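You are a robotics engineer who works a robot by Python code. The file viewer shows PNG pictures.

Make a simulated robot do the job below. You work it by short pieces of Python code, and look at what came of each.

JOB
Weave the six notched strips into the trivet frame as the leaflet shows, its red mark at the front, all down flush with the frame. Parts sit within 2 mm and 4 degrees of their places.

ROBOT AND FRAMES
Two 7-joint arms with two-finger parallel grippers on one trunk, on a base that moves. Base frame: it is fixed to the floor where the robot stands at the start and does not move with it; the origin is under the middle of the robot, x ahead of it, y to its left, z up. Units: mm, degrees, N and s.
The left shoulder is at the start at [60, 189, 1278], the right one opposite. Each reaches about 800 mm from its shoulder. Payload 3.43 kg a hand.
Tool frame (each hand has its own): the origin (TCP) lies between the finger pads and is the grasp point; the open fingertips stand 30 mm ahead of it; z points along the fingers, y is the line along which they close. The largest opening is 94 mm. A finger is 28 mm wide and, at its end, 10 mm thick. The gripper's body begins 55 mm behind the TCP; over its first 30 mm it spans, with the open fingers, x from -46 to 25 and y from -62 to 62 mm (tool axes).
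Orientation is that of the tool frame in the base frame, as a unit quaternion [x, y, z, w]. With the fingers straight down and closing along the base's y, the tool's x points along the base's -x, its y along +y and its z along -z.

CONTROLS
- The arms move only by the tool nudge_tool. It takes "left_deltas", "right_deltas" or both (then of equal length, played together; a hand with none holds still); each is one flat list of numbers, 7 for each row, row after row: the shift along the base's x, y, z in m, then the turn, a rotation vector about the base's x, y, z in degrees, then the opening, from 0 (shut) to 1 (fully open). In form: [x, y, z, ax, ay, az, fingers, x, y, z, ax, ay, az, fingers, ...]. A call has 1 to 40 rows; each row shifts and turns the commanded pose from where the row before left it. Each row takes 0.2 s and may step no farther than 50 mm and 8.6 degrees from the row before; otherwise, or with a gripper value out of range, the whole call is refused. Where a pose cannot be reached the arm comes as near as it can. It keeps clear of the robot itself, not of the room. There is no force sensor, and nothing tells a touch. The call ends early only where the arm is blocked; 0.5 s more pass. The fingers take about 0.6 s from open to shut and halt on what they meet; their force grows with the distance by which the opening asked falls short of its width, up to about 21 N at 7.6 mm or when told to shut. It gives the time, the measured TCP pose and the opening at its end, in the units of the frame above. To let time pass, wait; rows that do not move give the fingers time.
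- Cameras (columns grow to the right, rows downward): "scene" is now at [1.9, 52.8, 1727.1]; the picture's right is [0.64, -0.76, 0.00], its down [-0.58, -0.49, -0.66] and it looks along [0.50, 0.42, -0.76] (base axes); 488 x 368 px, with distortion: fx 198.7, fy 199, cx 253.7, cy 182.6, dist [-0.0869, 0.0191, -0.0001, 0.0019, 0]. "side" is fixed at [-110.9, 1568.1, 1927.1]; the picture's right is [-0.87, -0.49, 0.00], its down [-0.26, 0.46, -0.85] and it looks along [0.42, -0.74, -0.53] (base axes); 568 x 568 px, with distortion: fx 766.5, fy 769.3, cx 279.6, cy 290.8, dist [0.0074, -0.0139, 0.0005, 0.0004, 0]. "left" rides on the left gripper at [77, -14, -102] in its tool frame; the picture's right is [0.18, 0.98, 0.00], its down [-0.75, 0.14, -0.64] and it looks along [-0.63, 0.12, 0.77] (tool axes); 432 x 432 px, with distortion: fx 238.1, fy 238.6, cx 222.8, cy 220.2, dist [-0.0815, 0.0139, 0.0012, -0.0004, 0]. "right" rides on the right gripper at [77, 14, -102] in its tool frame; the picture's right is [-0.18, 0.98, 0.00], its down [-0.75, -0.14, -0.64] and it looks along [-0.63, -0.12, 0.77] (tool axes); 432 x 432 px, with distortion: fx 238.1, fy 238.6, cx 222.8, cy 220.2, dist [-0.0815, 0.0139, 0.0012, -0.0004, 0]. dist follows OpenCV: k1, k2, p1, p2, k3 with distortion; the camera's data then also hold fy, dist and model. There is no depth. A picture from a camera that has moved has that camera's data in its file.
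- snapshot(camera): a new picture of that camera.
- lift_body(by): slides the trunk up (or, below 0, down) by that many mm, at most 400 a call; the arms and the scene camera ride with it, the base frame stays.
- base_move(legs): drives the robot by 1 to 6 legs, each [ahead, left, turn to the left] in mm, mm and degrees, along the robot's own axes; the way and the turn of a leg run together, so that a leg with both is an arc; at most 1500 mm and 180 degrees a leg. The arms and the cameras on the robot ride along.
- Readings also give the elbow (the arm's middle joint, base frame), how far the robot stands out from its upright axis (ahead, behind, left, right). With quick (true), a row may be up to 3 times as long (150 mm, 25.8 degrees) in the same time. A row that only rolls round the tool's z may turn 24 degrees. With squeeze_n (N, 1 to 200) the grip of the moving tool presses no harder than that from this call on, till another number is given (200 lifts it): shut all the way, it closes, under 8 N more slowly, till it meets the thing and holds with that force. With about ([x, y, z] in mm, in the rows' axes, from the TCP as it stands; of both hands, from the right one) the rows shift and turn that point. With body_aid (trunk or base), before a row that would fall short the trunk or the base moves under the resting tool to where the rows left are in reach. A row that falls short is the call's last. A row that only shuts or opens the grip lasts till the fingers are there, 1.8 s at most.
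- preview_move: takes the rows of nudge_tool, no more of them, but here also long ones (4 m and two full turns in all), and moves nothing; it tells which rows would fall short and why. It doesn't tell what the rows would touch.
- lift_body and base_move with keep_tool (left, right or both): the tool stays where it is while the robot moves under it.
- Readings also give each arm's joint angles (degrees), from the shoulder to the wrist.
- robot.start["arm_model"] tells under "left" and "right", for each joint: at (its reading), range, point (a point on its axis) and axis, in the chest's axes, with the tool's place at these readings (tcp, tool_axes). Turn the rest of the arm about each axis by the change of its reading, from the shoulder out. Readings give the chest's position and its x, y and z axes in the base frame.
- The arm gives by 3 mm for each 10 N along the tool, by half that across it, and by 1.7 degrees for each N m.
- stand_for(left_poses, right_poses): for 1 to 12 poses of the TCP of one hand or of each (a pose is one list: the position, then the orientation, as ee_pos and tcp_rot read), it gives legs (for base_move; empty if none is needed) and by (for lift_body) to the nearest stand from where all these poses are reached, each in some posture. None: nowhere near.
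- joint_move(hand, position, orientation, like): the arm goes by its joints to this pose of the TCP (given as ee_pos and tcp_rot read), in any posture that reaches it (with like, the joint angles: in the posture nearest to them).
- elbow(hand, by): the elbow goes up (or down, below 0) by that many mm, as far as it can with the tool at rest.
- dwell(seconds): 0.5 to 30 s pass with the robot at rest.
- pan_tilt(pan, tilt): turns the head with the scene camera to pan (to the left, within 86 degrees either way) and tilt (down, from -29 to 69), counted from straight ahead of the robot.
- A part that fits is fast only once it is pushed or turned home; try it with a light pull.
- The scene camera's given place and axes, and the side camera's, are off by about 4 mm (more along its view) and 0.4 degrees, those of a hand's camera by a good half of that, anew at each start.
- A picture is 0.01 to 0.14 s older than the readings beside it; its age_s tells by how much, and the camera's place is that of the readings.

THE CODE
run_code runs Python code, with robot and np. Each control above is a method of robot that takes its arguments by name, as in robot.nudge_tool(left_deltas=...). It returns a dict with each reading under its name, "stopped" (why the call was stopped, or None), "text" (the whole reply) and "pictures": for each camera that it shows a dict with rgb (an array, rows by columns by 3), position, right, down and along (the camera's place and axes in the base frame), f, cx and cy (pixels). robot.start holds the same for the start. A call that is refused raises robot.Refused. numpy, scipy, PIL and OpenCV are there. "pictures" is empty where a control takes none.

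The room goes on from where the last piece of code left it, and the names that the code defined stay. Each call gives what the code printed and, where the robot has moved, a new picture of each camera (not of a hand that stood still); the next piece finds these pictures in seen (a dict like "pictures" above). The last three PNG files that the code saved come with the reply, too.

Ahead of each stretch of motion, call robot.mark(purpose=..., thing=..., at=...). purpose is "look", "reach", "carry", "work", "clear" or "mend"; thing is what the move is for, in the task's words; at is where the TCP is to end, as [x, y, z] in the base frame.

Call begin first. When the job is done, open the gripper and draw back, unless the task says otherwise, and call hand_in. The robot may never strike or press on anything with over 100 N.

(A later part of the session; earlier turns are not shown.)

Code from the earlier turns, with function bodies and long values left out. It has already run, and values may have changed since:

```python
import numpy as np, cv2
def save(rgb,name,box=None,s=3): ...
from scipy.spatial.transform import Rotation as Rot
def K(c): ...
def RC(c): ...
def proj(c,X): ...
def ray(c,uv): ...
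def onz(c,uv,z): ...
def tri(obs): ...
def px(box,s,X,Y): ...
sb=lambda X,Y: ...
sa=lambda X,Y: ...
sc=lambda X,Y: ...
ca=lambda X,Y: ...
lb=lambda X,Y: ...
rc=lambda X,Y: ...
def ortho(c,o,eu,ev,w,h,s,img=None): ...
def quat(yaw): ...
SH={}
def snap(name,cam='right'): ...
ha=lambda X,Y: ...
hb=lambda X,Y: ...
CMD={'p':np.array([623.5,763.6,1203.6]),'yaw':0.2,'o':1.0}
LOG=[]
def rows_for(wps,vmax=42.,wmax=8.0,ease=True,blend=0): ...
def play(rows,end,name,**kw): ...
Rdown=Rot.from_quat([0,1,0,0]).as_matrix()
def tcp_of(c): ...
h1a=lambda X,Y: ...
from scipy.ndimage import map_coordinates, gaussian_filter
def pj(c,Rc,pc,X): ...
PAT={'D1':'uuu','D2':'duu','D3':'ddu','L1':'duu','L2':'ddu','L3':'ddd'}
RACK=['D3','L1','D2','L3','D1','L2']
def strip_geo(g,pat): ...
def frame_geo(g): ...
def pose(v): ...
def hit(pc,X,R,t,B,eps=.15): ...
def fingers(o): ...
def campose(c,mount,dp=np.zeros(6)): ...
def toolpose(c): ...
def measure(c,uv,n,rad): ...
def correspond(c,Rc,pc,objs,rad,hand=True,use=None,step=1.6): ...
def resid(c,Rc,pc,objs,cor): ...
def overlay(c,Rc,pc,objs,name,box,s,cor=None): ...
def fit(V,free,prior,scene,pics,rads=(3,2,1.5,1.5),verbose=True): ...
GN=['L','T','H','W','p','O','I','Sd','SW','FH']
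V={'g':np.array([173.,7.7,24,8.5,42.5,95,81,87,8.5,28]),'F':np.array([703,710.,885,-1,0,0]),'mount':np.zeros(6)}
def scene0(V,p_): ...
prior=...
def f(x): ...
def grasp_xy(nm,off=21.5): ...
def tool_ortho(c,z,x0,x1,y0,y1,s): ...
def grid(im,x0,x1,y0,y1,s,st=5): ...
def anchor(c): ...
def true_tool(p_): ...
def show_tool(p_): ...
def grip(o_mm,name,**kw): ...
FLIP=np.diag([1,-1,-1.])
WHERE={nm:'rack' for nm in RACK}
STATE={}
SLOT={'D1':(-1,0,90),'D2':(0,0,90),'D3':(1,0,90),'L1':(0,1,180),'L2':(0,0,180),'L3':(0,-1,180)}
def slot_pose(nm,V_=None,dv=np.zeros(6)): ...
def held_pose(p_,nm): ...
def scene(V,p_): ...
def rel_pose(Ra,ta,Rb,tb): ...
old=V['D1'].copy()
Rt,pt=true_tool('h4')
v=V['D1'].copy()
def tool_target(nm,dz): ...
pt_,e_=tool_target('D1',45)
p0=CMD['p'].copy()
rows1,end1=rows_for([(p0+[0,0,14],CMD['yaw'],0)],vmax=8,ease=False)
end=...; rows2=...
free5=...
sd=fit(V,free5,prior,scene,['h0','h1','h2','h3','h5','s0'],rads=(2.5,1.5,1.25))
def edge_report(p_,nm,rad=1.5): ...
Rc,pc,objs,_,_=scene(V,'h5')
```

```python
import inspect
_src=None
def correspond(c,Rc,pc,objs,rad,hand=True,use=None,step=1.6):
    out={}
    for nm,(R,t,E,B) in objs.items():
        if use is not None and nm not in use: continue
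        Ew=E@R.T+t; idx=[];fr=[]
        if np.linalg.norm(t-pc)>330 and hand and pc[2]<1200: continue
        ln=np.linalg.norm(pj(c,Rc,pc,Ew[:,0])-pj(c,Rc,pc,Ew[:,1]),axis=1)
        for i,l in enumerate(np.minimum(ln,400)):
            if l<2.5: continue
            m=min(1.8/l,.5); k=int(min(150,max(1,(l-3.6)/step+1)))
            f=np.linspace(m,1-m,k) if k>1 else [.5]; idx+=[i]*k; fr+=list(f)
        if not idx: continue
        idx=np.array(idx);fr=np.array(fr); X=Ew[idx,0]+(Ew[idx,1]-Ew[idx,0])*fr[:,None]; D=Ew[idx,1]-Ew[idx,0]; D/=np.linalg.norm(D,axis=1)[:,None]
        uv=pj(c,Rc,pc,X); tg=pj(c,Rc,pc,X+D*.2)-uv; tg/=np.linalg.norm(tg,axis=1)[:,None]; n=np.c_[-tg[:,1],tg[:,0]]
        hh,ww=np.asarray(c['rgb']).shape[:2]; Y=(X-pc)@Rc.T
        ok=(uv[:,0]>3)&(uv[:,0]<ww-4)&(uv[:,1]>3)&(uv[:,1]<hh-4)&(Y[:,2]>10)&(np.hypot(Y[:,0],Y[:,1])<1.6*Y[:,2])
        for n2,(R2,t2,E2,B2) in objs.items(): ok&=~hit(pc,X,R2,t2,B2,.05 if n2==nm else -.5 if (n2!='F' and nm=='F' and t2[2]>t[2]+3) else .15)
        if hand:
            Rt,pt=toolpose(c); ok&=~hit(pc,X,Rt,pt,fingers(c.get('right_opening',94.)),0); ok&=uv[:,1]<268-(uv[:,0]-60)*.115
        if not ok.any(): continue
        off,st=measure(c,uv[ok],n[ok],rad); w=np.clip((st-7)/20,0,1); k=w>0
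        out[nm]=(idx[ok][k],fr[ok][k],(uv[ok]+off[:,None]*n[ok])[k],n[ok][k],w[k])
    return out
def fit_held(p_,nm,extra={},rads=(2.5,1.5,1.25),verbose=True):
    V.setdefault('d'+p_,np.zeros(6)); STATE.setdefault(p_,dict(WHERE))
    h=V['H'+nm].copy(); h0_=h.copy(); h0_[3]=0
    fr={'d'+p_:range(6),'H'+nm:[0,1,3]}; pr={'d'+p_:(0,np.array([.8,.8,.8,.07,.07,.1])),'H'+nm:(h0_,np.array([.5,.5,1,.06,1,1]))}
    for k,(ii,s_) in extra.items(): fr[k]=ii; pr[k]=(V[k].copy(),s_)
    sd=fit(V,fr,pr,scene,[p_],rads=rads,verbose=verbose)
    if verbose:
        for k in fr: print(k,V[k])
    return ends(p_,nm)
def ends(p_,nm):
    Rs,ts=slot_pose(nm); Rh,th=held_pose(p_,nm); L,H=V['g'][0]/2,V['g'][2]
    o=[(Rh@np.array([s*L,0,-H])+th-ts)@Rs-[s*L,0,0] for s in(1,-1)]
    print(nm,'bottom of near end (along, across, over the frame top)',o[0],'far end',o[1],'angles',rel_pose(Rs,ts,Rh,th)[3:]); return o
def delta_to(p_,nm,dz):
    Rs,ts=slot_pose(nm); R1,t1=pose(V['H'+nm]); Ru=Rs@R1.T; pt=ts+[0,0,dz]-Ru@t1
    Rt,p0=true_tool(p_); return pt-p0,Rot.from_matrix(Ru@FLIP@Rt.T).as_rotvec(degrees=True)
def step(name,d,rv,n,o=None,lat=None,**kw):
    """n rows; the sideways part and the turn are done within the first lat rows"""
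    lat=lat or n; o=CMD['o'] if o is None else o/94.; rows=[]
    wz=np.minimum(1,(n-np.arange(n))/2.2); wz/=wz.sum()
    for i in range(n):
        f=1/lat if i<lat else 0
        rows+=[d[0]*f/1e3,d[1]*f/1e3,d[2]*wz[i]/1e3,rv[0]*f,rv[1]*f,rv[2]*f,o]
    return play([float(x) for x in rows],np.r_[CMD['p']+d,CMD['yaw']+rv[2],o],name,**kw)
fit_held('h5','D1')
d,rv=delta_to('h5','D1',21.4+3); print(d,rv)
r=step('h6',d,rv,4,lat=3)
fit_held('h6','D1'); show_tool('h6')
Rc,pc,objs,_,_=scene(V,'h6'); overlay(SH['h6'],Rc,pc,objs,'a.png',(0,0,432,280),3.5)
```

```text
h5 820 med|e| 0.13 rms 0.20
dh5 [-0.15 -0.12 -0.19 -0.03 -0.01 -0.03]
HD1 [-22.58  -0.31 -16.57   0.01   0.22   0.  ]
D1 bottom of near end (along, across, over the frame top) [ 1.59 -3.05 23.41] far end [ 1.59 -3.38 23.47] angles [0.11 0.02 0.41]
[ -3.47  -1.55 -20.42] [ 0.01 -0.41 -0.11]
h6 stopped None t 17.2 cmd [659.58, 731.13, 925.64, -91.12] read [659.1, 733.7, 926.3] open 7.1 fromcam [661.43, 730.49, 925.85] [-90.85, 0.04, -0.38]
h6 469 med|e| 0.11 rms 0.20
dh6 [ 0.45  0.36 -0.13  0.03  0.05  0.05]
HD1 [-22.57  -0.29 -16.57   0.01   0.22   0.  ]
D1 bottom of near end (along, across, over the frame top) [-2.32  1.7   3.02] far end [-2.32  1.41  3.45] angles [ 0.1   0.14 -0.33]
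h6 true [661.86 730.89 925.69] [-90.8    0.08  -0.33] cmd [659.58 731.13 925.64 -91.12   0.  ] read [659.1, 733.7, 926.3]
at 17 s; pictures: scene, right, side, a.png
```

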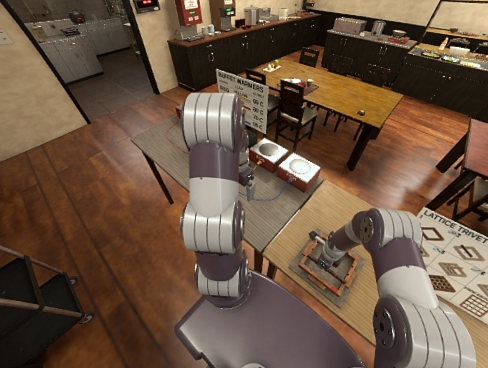

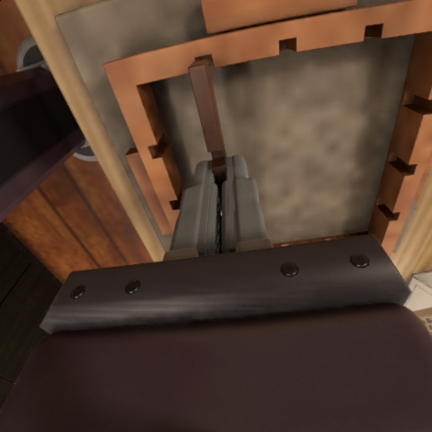

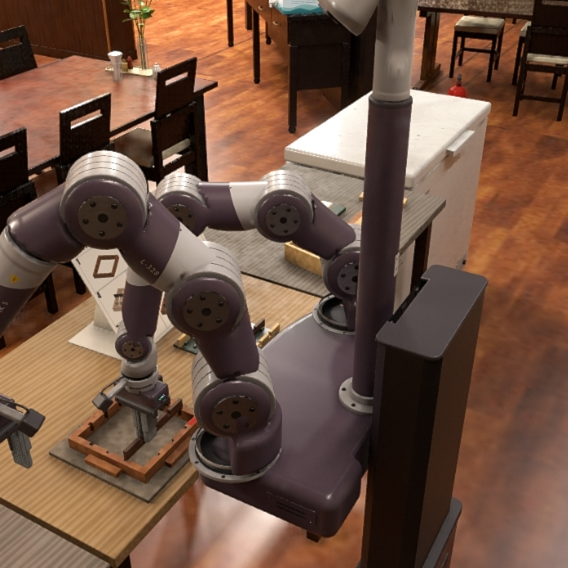

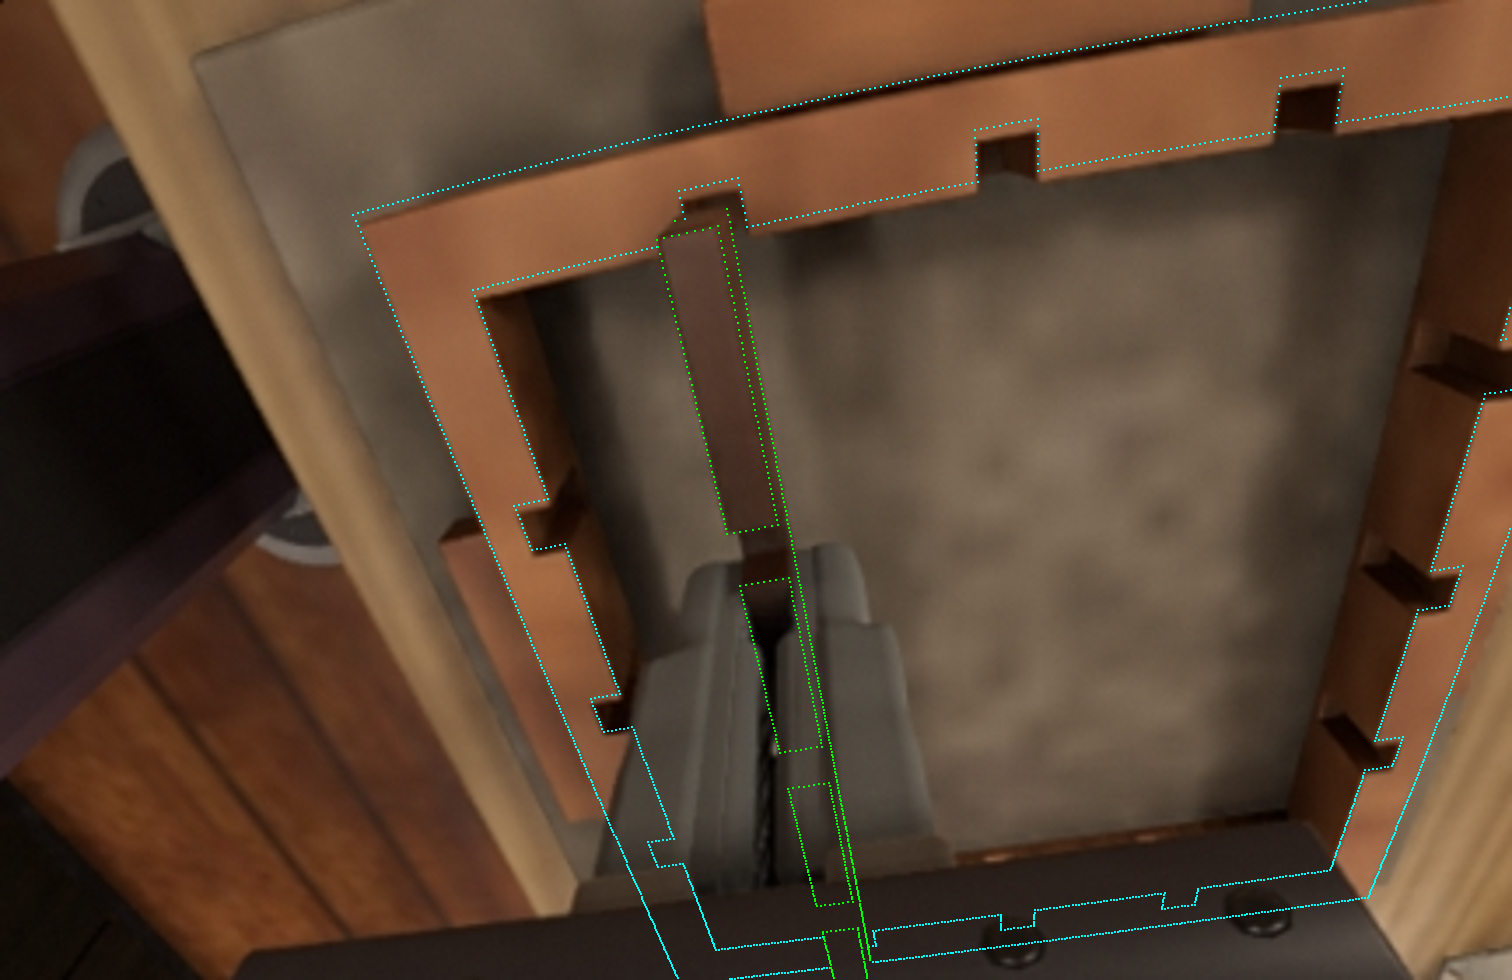

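```python
def resnap(old,new):
    c=snap(new)
    for k in('right_ee_pos','right_tcp_rot','right_opening','cmd'): c[k]=SH[old][k]
    print('pose change',c['position']-SH[old]['position'],'pixel change %.2f'%np.abs(np.asarray(c['rgb']).astype(float)-np.asarray(SH[old]['rgb'])).mean(),c['age_s']); return c
resnap('h6','h6b')
def coarse(p_,use=None,span=4.):
    """grid search of the camera's shift, scored by edge strength under the model's edges"""
    c=SH[p_]; V.setdefault('d'+p_,np.zeros(6)); STATE.setdefault(p_,dict(WHERE)); V['d'+p_][:]=0
    Rc,pc,objs,_,hand=scene(V,p_); use=[k for k in objs if STATE[p_].get(k)!='held']
    cor=correspond(c,Rc,pc,objs,6,hand,use,step=3); X=[];N=[]
    for nm,(idx,fr,uv,n,w) in cor.items():
        R,t,E,B=objs[nm]; X.append((E[idx,0]+(E[idx,1]-E[idx,0])*fr[:,None])@R.T+t);N.append(n)
    X=np.concatenate(X);N=np.concatenate(N); im=gaussian_filter(np.asarray(c['rgb']).astype(float),(.8,.8,0)); gy,gx=np.gradient(im,axis=(0,1)); best=(-1,None)
    g=np.arange(-span,span+.1,.5)
    for dx in g:
        for dy in g:
            for dz in np.arange(-2,2.1,1):
                uv=np.clip(np.round(pj(c,Rc,pc+[dx,dy,dz],X)).astype(int),0,431)
                s=np.minimum(25,np.linalg.norm(gx[uv[:,1],uv[:,0]]*N[:,:1]+gy[uv[:,1],uv[:,0]]*N[:,1:],axis=1)).sum()
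                if s>best[0]: best=(s,[dx,dy,dz])
    V['d'+p_][:3]=best[1]; return best[1]
def fit_held(p_,nm,extra={},rads=(2,1.5,1.25),verbose=True,co=True):
    if co: coarse(p_)
    h=V['H'+nm].copy(); h0_=h.copy(); h0_[3]=0
    fr={'d'+p_:range(6),'H'+nm:[0,1,3]}; pr={'d'+p_:(0,np.array([1.5,1.5,1.5,.12,.12,.15])),'H'+nm:(h0_,np.array([.5,.5,1,.06,1,1]))}
    for k,(ii,s_) in extra.items(): fr[k]=ii; pr[k]=(V[k].copy(),s_)
    sd=fit(V,fr,pr,scene,[p_],rads=rads,verbose=verbose)
    if verbose:
        for k in fr: print(k,V[k])
    return ends(p_,nm)
for p_ in('h6','h6b'): fit_held(p_,'D1'); show_tool(p_)
Rc,pc,objs,_,_=scene(V,'h6b'); overlay(SH['h6b'],Rc,pc,objs,'a.png',(0,0,432,280),3.5)
print(r['text'])
```

```text
pose change [0. 0. 0.] pixel change 0.82 0.039
h6 723 med|e| 0.14 rms 0.22
dh6 [ 0.66  1.7  -0.07  0.05  0.12  0.08]
HD1 [-22.57  -0.29 -16.57   0.     0.22   0.  ]
D1 bottom of near end (along, across, over the frame top) [-0.95  1.67  3.1 ] far end [-0.94  1.28  3.48] angles [ 0.13  0.12 -0.26]
h6 true [662.   732.25 925.75] [-90.77   0.09  -0.26] cmd [659.58 731.13 925.64 -91.12   0.  ] read [659.1, 733.7, 926.3]
h6b 725 med|e| 0.14 rms 0.22
dh6b [ 0.66  1.68 -0.06  0.05  0.12  0.09]
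HD1 [-22.57  -0.29 -16.57   0.     0.22   0.  ]
D1 bottom of near end (along, across, over the frame top) [-0.95  1.67  3.1 ] far end [-0.94  1.28  3.47] angles [ 0.13  0.12 -0.26]
h6b true [662.   732.25 925.75] [-90.76   0.1   -0.26] cmd [659.58 731.13 925.64 -91.12   0.  ] read [659.1, 733.7, 926.3]
time: 17.2
left_ee_pos: [597.3, 1112.7, 1169.5]
left_tcp_rot: [-0.002, 1.0, -0.001, -0.001]
left_opening: 94.0
left_joint angles: [37.2, 10.4, 16.5, 113.2, 0.0, 40.0, -37.2]
left_elbow: [439.3, 990.5, 1559.2]
right_ee_pos: [659.1, 733.7, 926.3]
right_tcp_rot: [0.711, 0.703, 0.002, 0.002]
right_opening: 7.1
right_joint angles: [-31.2, 47.8, 29.4, 88.7, -0.6, 13.8, 122.7]
right_elbow: [572.9, 678.3, 1384.3]
right joints allow a turn about the tool's z of: [50.0, -290.0]
trunk travel left (down, up): [-850.0, 140.0]
robot x, y, heading: [270.1, 719.3, 0.2]
stands out: [438.0, 230.0, 452.0, 277.0]
chest position: [274.7, 723.3, 1277.3]
chest axes: [[1.0, 0.003, -0.0014], [-0.003, 1.0, -0.0012], [0.0014, 0.0012, 1.0]]
head pan, tilt: [40.2, 48.9]
at 17 s; pictures: a.png
```

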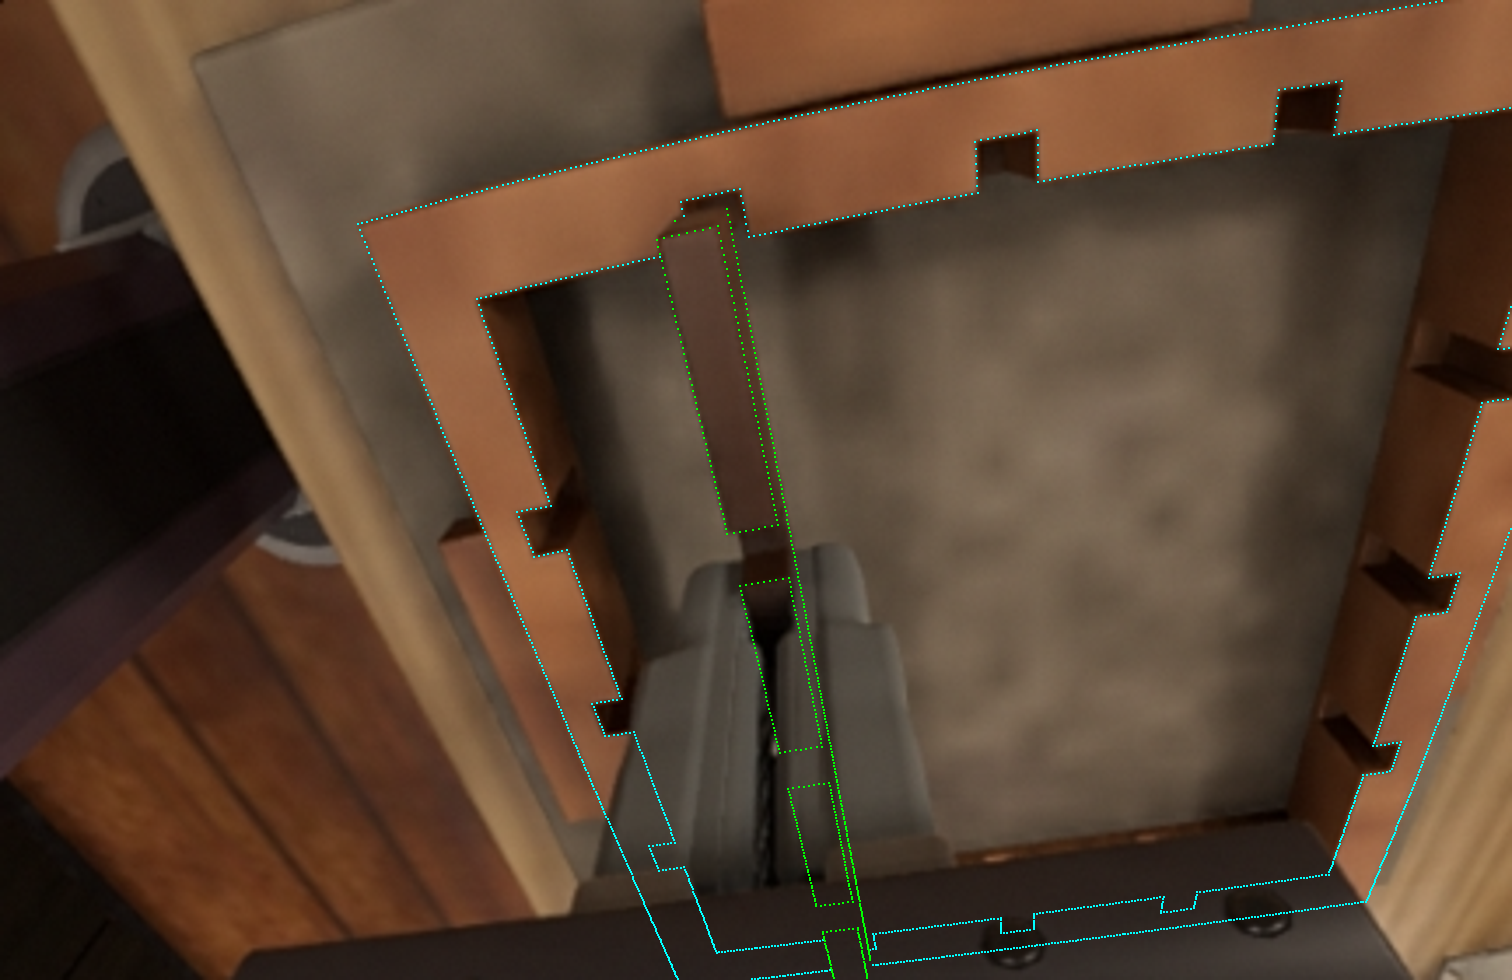

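```python
def delta2(p_,nm,hb_,yawgain=1.):
    """shift and turn that put the strip's lower edge over its slots, hb_ above the frame top; tilt is left"""
    Rs,ts=slot_pose(nm); Rh,th=held_pose(p_,nm); H=V['g'][2]; Rt,p0=true_tool(p_)
    yw=-rel_pose(Rs,ts,Rh,th)[3]*yawgain; dR=Rot.from_euler('z',yw,degrees=True).as_matrix()
    b=p0+dR@(Rh@np.array([0,0,-H])+th-p0); return ts+[0,0,hb_]-b,np.array([0,0,yw])
d,rv=delta2('h6b','D1',1.5); print(d,rv)
r=step('h7',d,rv,2,lat=1)
fit_held('h7','D1'); show_tool('h7')
```

```text
[ 1.54  0.92 -1.79] [ 0.    0.   -0.13]
h7 stopped None t 17.8 cmd [661.12, 732.05, 923.85, -91.25] read [660.4, 732.1, 923.8] open 7.1 fromcam [661.74, 732.12, 924.17] [-91.22, -0.17, -0.22]
h7 720 med|e| 0.14 rms 0.23
dh7 [ 0.4   0.26 -0.62  0.09  0.08  0.12]
HD1 [-22.56  -0.29 -16.57   0.01   0.22   0.  ]
D1 bottom of near end (along, across, over the frame top) [-0.79  1.2   0.61] far end [-0.79  1.84  1.51] angles [-0.21  0.3  -0.14]
h7 true [662.17 732.51 923.45] [-91.1   -0.08  -0.14] cmd [661.12 732.05 923.85 -91.25   0.  ] read [660.4, 732.1, 923.8]
at 18 s; pictures: scene, side
```

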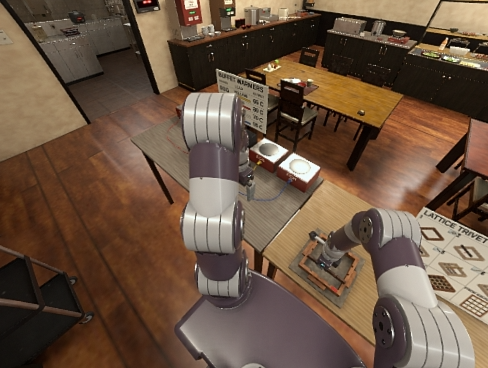

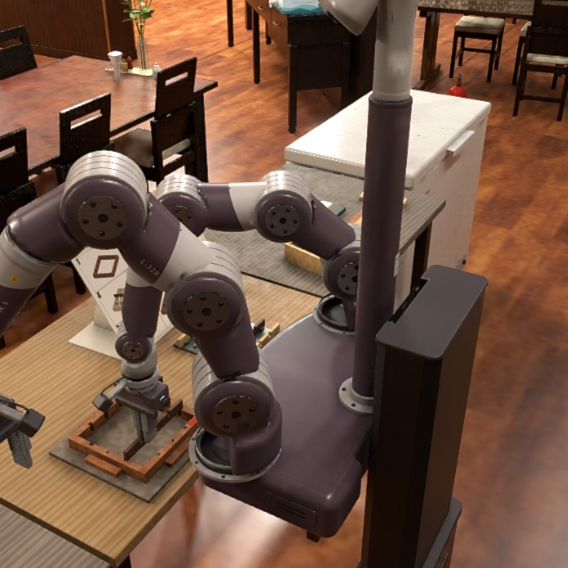

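```python
def wait(name,s=0.5):
    r=robot.dwell(seconds=s); c=snap(name)
    for k in('right_ee_pos','right_tcp_rot','right_opening','time','right_joint angles','chest position','chest axes'): c[k]=r[k]
    c['cmd']=np.r_[CMD['p'],CMD['yaw'],CMD['o']]; LOG.append(name); return r
r=wait('h8')
fit_held('h8','D1'); show_tool('h8')
for p_ in LOG: c=SH[p_]; print(p_,c['time'],c['right_joint angles'],c['chest position'],c['chest axes'][2],c['right_ee_pos'],tcp_of(c)[0])
```

```text
h8 723 med|e| 0.14 rms 0.23
dh8 [ 0.17  0.95 -0.41  0.03  0.06  0.02]
HD1 [-22.56  -0.29 -16.57   0.01   0.22   0.  ]
D1 bottom of near end (along, across, over the frame top) [-1.08  1.52  0.71] far end [-1.07  2.67  1.49] angles [-0.38  0.26 -0.16]
h8 true [661.65 732.21 923.5 ] [-91.27  -0.04  -0.16] cmd [661.12 732.05 923.85 -91.25   0.  ] read [660.1, 731.4, 924.7]
h1 7.8 [20.2, 40.8, 16.8, 85.9, 0.0, 36.4, 71.1] [275.5, 721.4, 1277.6] [0.0016, 0.0, 1.0] [753.2, 381.2, 1050.7] [ 755.01  381.26 1050.28]
h2 9.6 [21.7, 60.6, 18.3, 71.8, 0.3, 29.2, 68.9] [275.6, 721.3, 1277.6] [0.0017, 0.0, 1.0] [767.2, 362.0, 927.1] [767.55 363.22 927.55]
h3 11.1 [21.8, 66.5, 17.8, 67.1, 0.2, 28.8, 68.9] [275.6, 721.3, 1277.6] [0.0017, 0.0, 1.0] [769.1, 360.8, 895.5] [769.88 361.25 894.68]
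h4 11.7 [21.8, 66.5, 17.8, 67.2, 0.1, 28.8, 69.0] [275.6, 721.3, 1277.6] [0.0017, 0.0, 1.0] [768.7, 360.8, 895.5] [769.46 361.25 894.7 ]
h5 15.4 [-30.9, 45.4, 28.1, 89.6, 0.9, 17.0, 121.0] [274.6, 723.2, 1277.3] [0.0013, 0.0012, 1.0] [665.3, 734.9, 947.5] [667.33 734.81 946.1 ]
h6 17.2 [-31.2, 47.8, 29.4, 88.7, -0.6, 13.8, 122.7] [274.7, 723.3, 1277.3] [0.0014, 0.0012, 1.0] [659.1, 733.7, 926.3] [661.43 730.49 925.85]
h7 17.8 [-31.2, 48.3, 29.4, 88.3, -0.7, 13.8, 123.3] [274.8, 723.4, 1277.3] [0.0014, 0.0013, 1.0] [660.4, 732.1, 923.8] [661.74 732.12 924.17]
h8 18.3 [-31.3, 48.2, 29.4, 88.4, -0.8, 13.7, 123.4] [274.7, 723.3, 1277.3] [0.0013, 0.0012, 1.0] [660.1, 731.4, 924.7] [661.56 731.21 923.93]
at 18 s; pictures: scene, side
```

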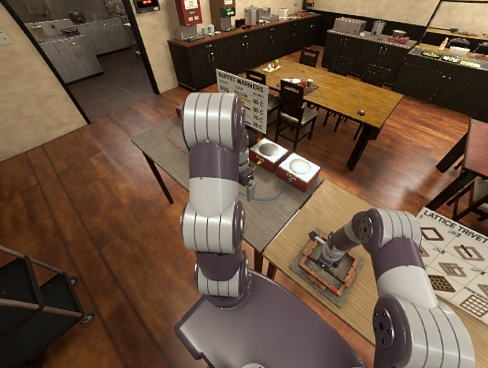

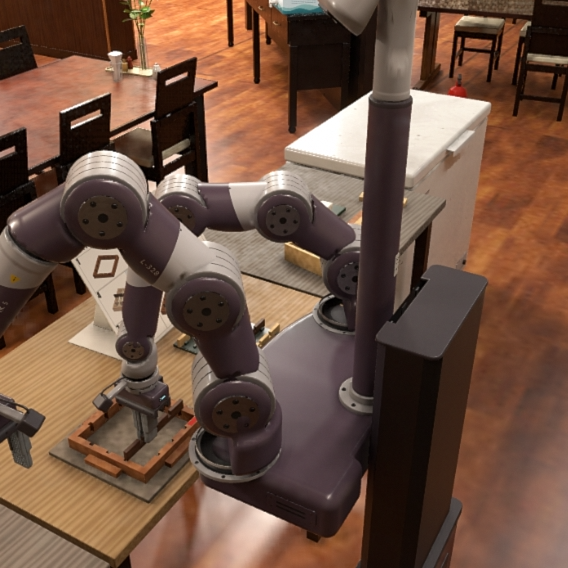

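```python
def step(name,d,rv,n,o=None,lat=None,hold=0,**kw):
    lat=lat or n; o=CMD['o'] if o is None else o/94.; rows=[]
    wz=np.minimum(1,(n-np.arange(n))/2.2); wz/=wz.sum()
    for i in range(n):
        f=1/lat if i<lat else 0
        rows+=[d[0]*f/1e3,d[1]*f/1e3,d[2]*wz[i]/1e3,rv[0]*f,rv[1]*f,rv[2]*f,o]
    rows+=[0,0,0,0,0,0,o]*hold
    return play([float(x) for x in rows],np.r_[CMD['p']+d,CMD['yaw']+rv[2],o],name,**kw)
d,rv=delta2('h8','D1',1.2); print(d,rv)
r=step('h9',d,rv,1,hold=5)
fit_held('h9','D1'); show_tool('h9'); print(r['right_joint angles'])
```

```text
[1.96 1.04 0.1 ] [0.   0.   0.38]
h9 stopped None t 19.5 cmd [663.08, 733.1, 923.95, -90.87] read [661.7, 732.6, 924.6] open 7.1 fromcam [662.71, 734.26, 923.15] [-90.79, -0.08, -0.21]
h9 718 med|e| 0.13 rms 0.23
dh9 [ 0.43 -0.7   0.55  0.03  0.05  0.01]
HD1 [-22.56  -0.28 -16.57   0.01   0.22   0.  ]
D1 bottom of near end (along, across, over the frame top) [0.34 0.68 0.86] far end [0.35 0.33 1.67] angles [ 0.12  0.26 -0.16]
h9 true [663.07 733.61 923.67] [-90.78  -0.05  -0.16] cmd [663.08 733.1  923.95 -90.87   0.  ] read [661.7, 732.6, 924.6]
[-31.3, 48.4, 29.2, 88.0, -0.8, 14.2, 123.0]
at 20 s; pictures: scene, side
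```

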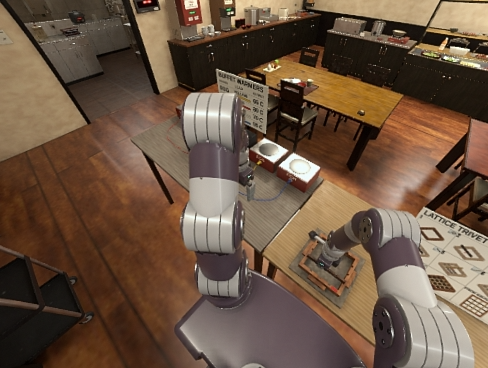

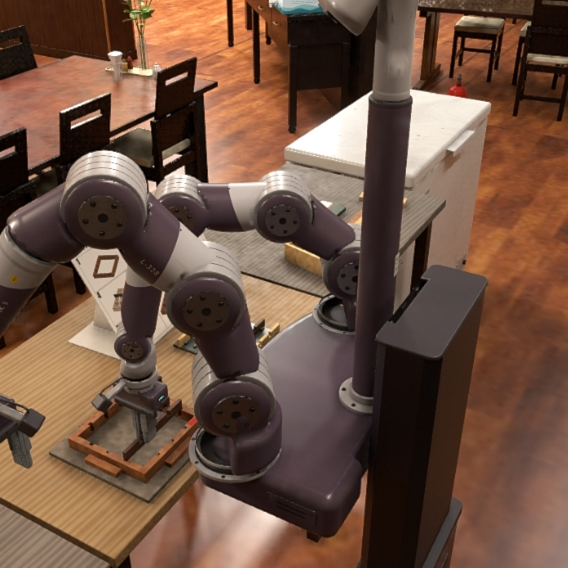

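```python
def enter(p_,nm,name,depth=2.5,gain=1.):
    d,rv=delta2(p_,nm,-depth,yawgain=.7); o=CMD['o']
    rows=[d[0]*gain/1e3,d[1]*gain/1e3,0,0,0,rv[2],o]+[0,0,0,0,0,0,o]+[0,0,d[2]/3e3,0,0,0,o]*3
    print('delta',d,rv)
    return play([float(x) for x in rows],np.r_[CMD['p']+d*[gain,gain,1],CMD['yaw']+rv[2],o],name)
r=enter('h9','D1','h10')
fit_held('h10','D1'); show_tool('h10')
Rc,pc,objs,_,_=scene(V,'h10'); overlay(SH['h10'],Rc,pc,objs,'a.png',(150,30,310,190),7)
```

```text
delta [ 0.53 -0.35 -3.76] [ 0.    0.   -0.08]
h10 stopped None t 21.0 cmd [663.61, 732.75, 920.19, -90.95] read [664.6, 734.4, 919.7] open 7.1 fromcam [663.53, 734.27, 919.77] [-90.79, -0.07, -0.1]
h10 716 med|e| 0.13 rms 0.23
dh10 [ 0.61 -0.68 -0.44 -0.    0.08 -0.06]
HD1 [-22.52  -0.32 -16.57   0.     0.22   0.  ]
D1 bottom of near end (along, across, over the frame top) [ 0.38 -0.21 -3.49] far end [ 0.38 -0.34 -2.6 ] angles [ 0.04  0.29 -0.03]
h10 true [663.92 733.61 919.35] [-90.85  -0.07  -0.03] cmd [663.61 732.75 920.19 -90.95   0.  ] read [664.6, 734.4, 919.7]
at 21 s; pictures: scene, right, side, a.png
```

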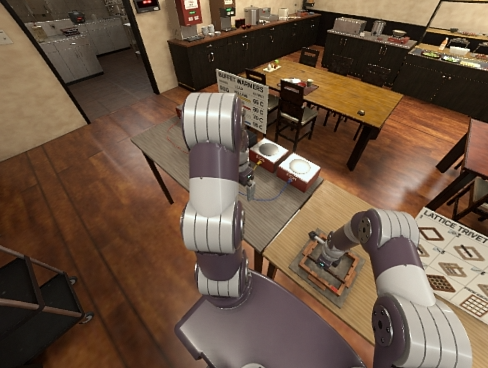

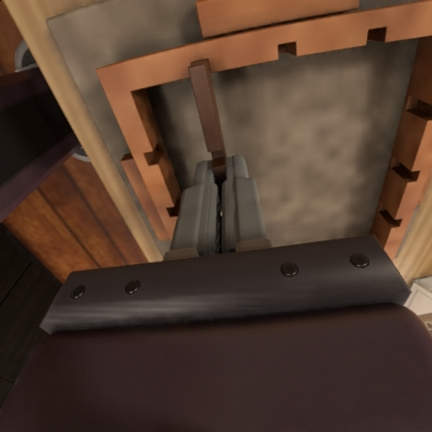

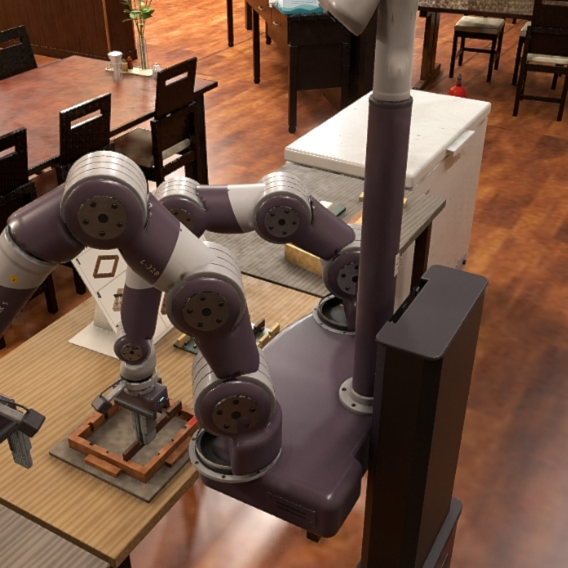

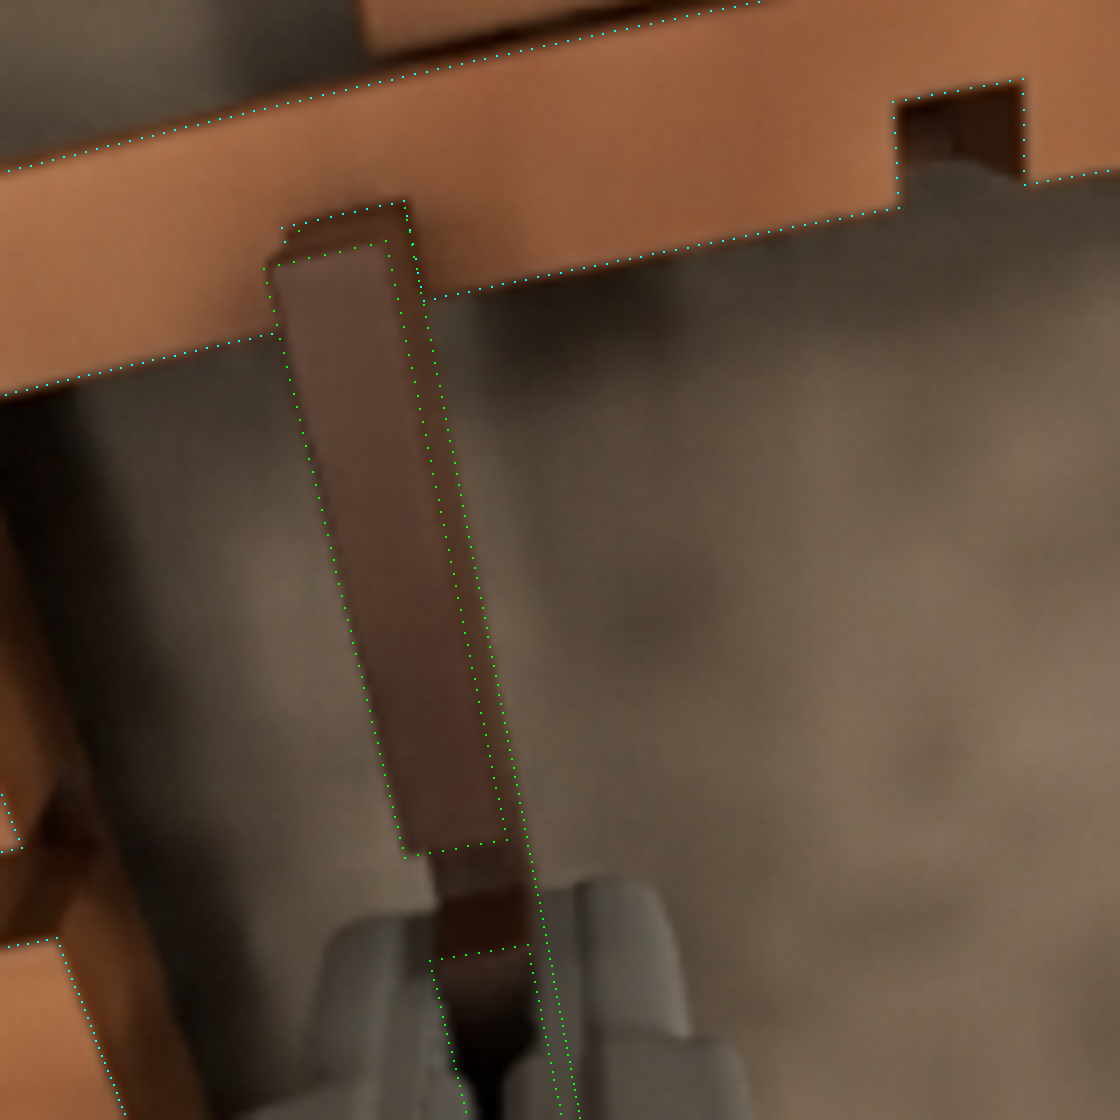

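```python
d,rv=delta2('h10','D1',-V['g'][2]-0.3,yawgain=0); d[:2]*=.6; print(d)
r=step('h11',d,rv,7,hold=2)
fit_held('h11','D1'); show_tool('h11')
Rc,pc,objs,_,_=scene(V,'h11'); overlay(SH['h11'],Rc,pc,objs,'a.png',(150,30,310,190),7)
save(SH['h11']['rgb'],'b.png',(150,30,310,190),7)
save(snap('s11','side')['rgb'],'c.png',(40,370,235,510),6)
```

```text
[ -0.17  -0.23 -18.64]
h11 stopped None t 22.9 cmd [663.45, 732.52, 901.54, -90.95] read [663.5, 733.0, 902.7] open 7.1 fromcam [664.02, 732.93, 902.66] [-90.77, -0.15, -0.14]
h11 628 med|e| 0.16 rms 0.28
dh11 [-0.08 -0.2  -0.66  0.08  0.02 -0.13]
HD1 [-22.41  -0.62 -16.57  -0.02   0.22   0.  ]
D1 bottom of near end (along, across, over the frame top) [ -0.21  -0.48 -20.93] far end [ -0.21  -0.38 -20.06] angles [-0.03  0.28 -0.13]
h11 true [663.73 732.91 901.9 ] [-90.9   -0.07  -0.12] cmd [663.45 732.52 901.54 -90.95   0.  ] read [663.5, 733.0, 902.7]
at 23 s; pictures: scene, right, side, a.png, b.png, c.png
```

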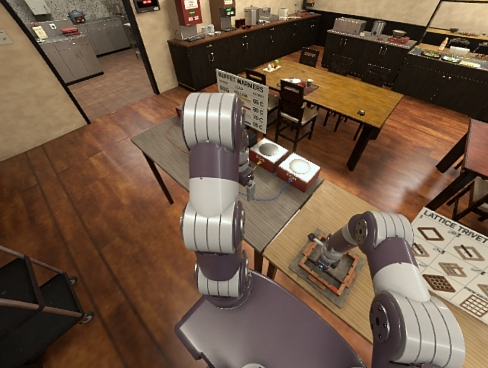

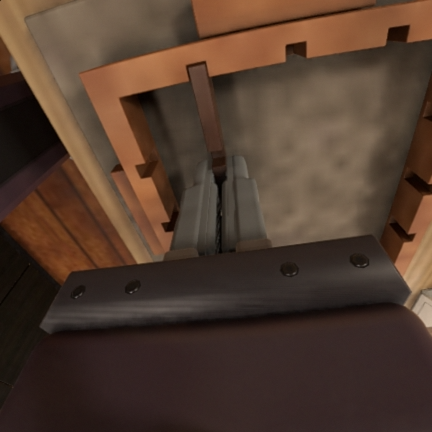

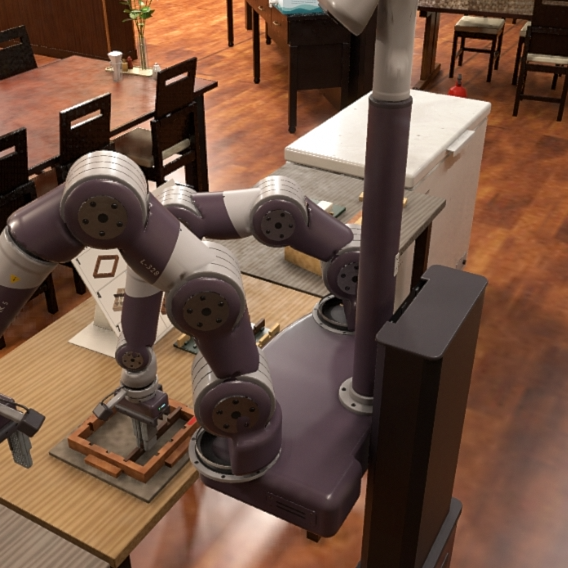

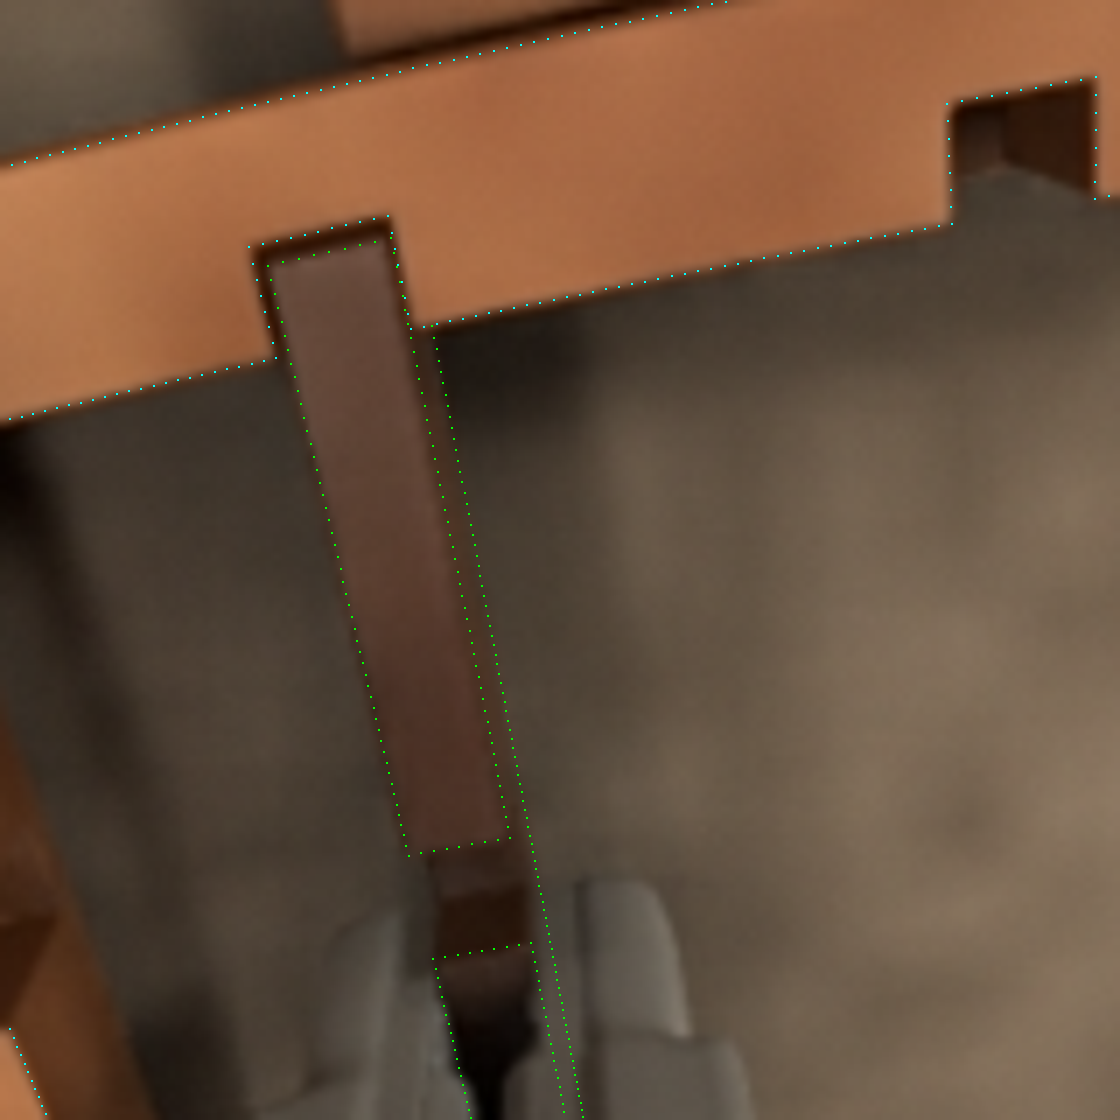

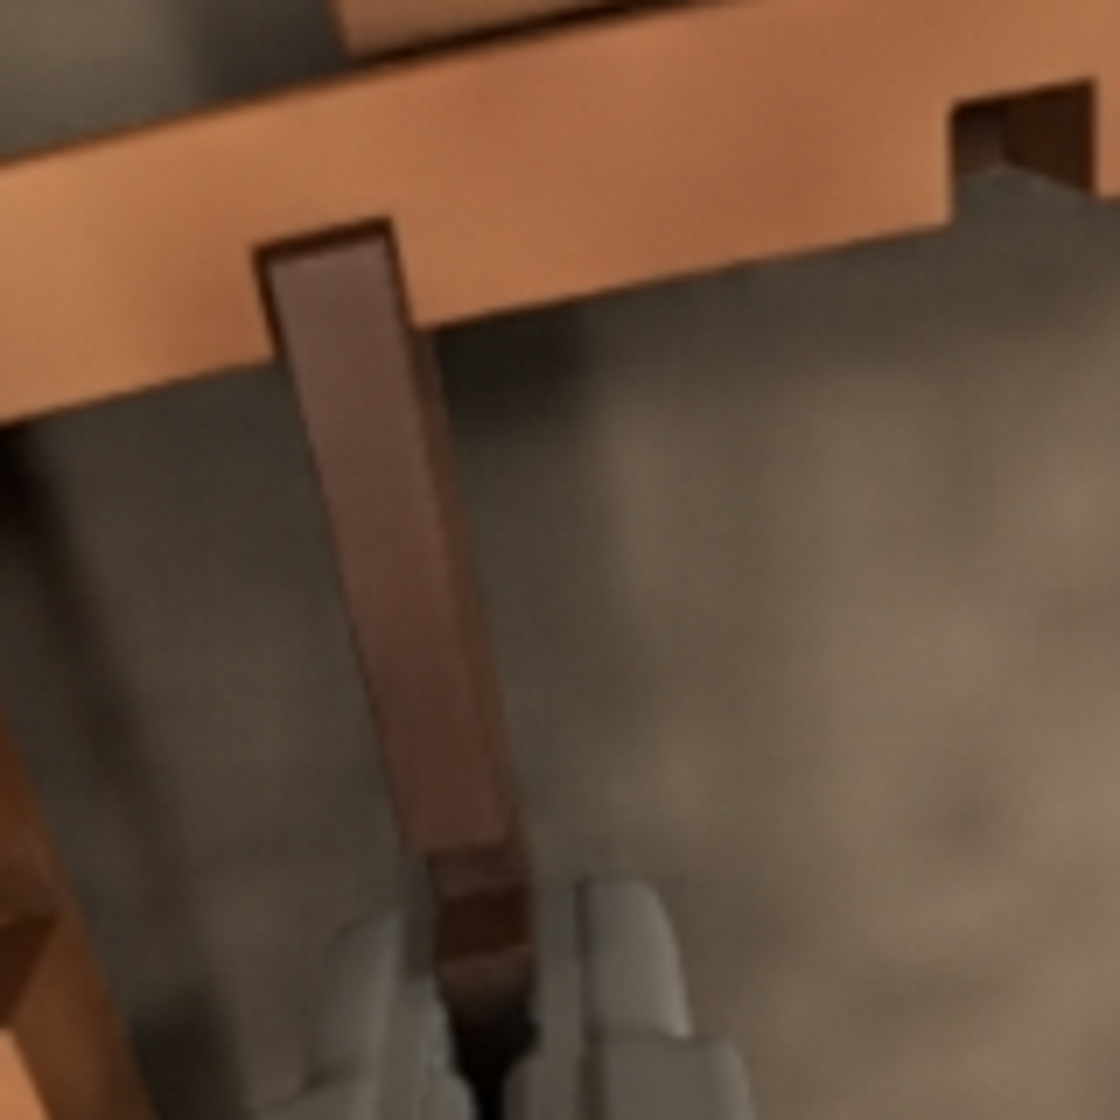

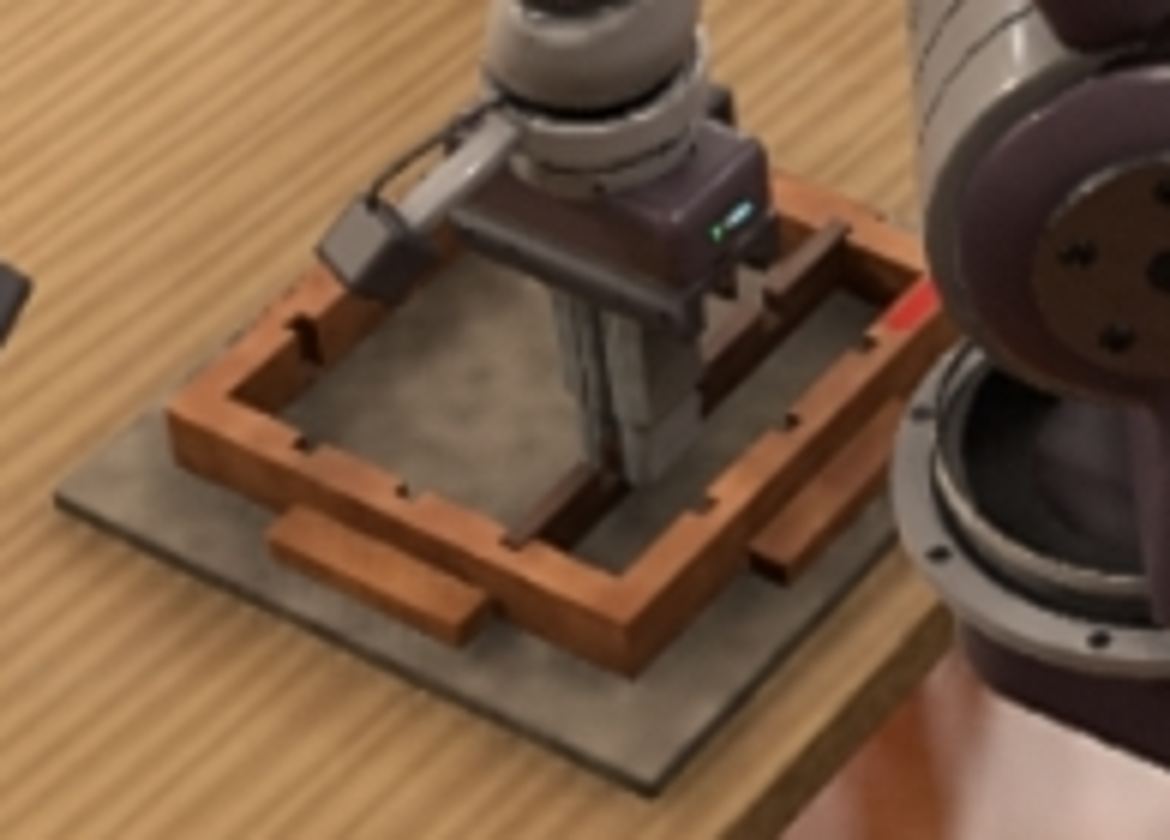

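```python
robot.mark(purpose="work",thing="press the first dark strip home",at=[663.5,732.5,899])
r=step('h12',np.array([0,0,-2.5]),np.zeros(3),2,hold=2)
def fit_free(p_,nm,co=True):
    """also lets the strip slip up and pitch in the fingers"""
    if co: coarse(p_)
    h=V['H'+nm].copy(); h[3]=0
    fr={'d'+p_:range(6),'H'+nm:[0,1,2,3,4]}; pr={'d'+p_:(0,np.array([1.5,1.5,1.5,.15,.15,.15])),'H'+nm:(h,np.array([.3,.3,2,.1,1,1]))}
    sd=fit(V,fr,pr,scene,[p_],rads=(2.5,1.5,1.25)); print(V['H'+nm],sd['H'+nm]); return ends(p_,nm)
H0=np.array([-22.56,-0.29,-16.57,0,.22,0])
for p_ in('h10','h11','h12'):
    V['HD1']=H0.copy(); fit_free(p_,'D1'); show_tool(p_)
save(SH['h12']['rgb'],'b.png',(150,30,310,190),7)
```

```text
h12 stopped None t 23.8 cmd [663.45, 732.52, 899.04, -90.95] read [663.4, 733.5, 900.8] open 7.1 fromcam [664.48, 734.03, 901.46] [-90.74, 0.14, -0.21]
h10 715 med|e| 0.13 rms 0.22
[-22.52  -0.32 -16.61   0.     0.19   0.  ] [0.11 0.11 0.73 0.09 0.78]
D1 bottom of near end (along, across, over the frame top) [ 0.39 -0.21 -3.48] far end [ 0.39 -0.35 -2.66] angles [ 0.05  0.27 -0.02]
h10 true [663.94 733.61 919.36] [-90.85  -0.08  -0.02] cmd [663.61 732.75 920.19 -90.95   0.  ] read [664.6, 734.4, 919.7]
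h11 634 med|e| 0.16 rms 0.27
[-22.48  -0.44 -16.06  -0.05   1.15   0.  ] [0.1  0.15 0.77 0.09 0.83]
D1 bottom of near end (along, across, over the frame top) [ -0.64  -0.34 -21.84] far end [ -0.6   -0.16 -18.16] angles [-0.06  1.2  -0.13]
h11 true [663.73 732.91 901.89] [-90.9   -0.06  -0.13] cmd [663.45 732.52 901.54 -90.95   0.  ] read [663.5, 733.0, 902.7]
h12 619 med|e| 0.14 rms 0.26
[-22.55  -0.52 -16.46  -0.05   0.7    0.  ] [0.11 0.16 0.9  0.09 0.84]
D1 bottom of near end (along, across, over the frame top) [ -0.08  -0.46 -22.47] far end [ -0.07  -0.33 -20.84] angles [-0.04  0.53 -0.1 ]
h12 true [663.81 733.21 900.72] [-90.88   0.16  -0.1 ] cmd [663.45 732.52 899.04 -90.95   0.  ] read [663.4, 733.5, 900.8]
at 24 s; pictures: scene, side, b.png
```

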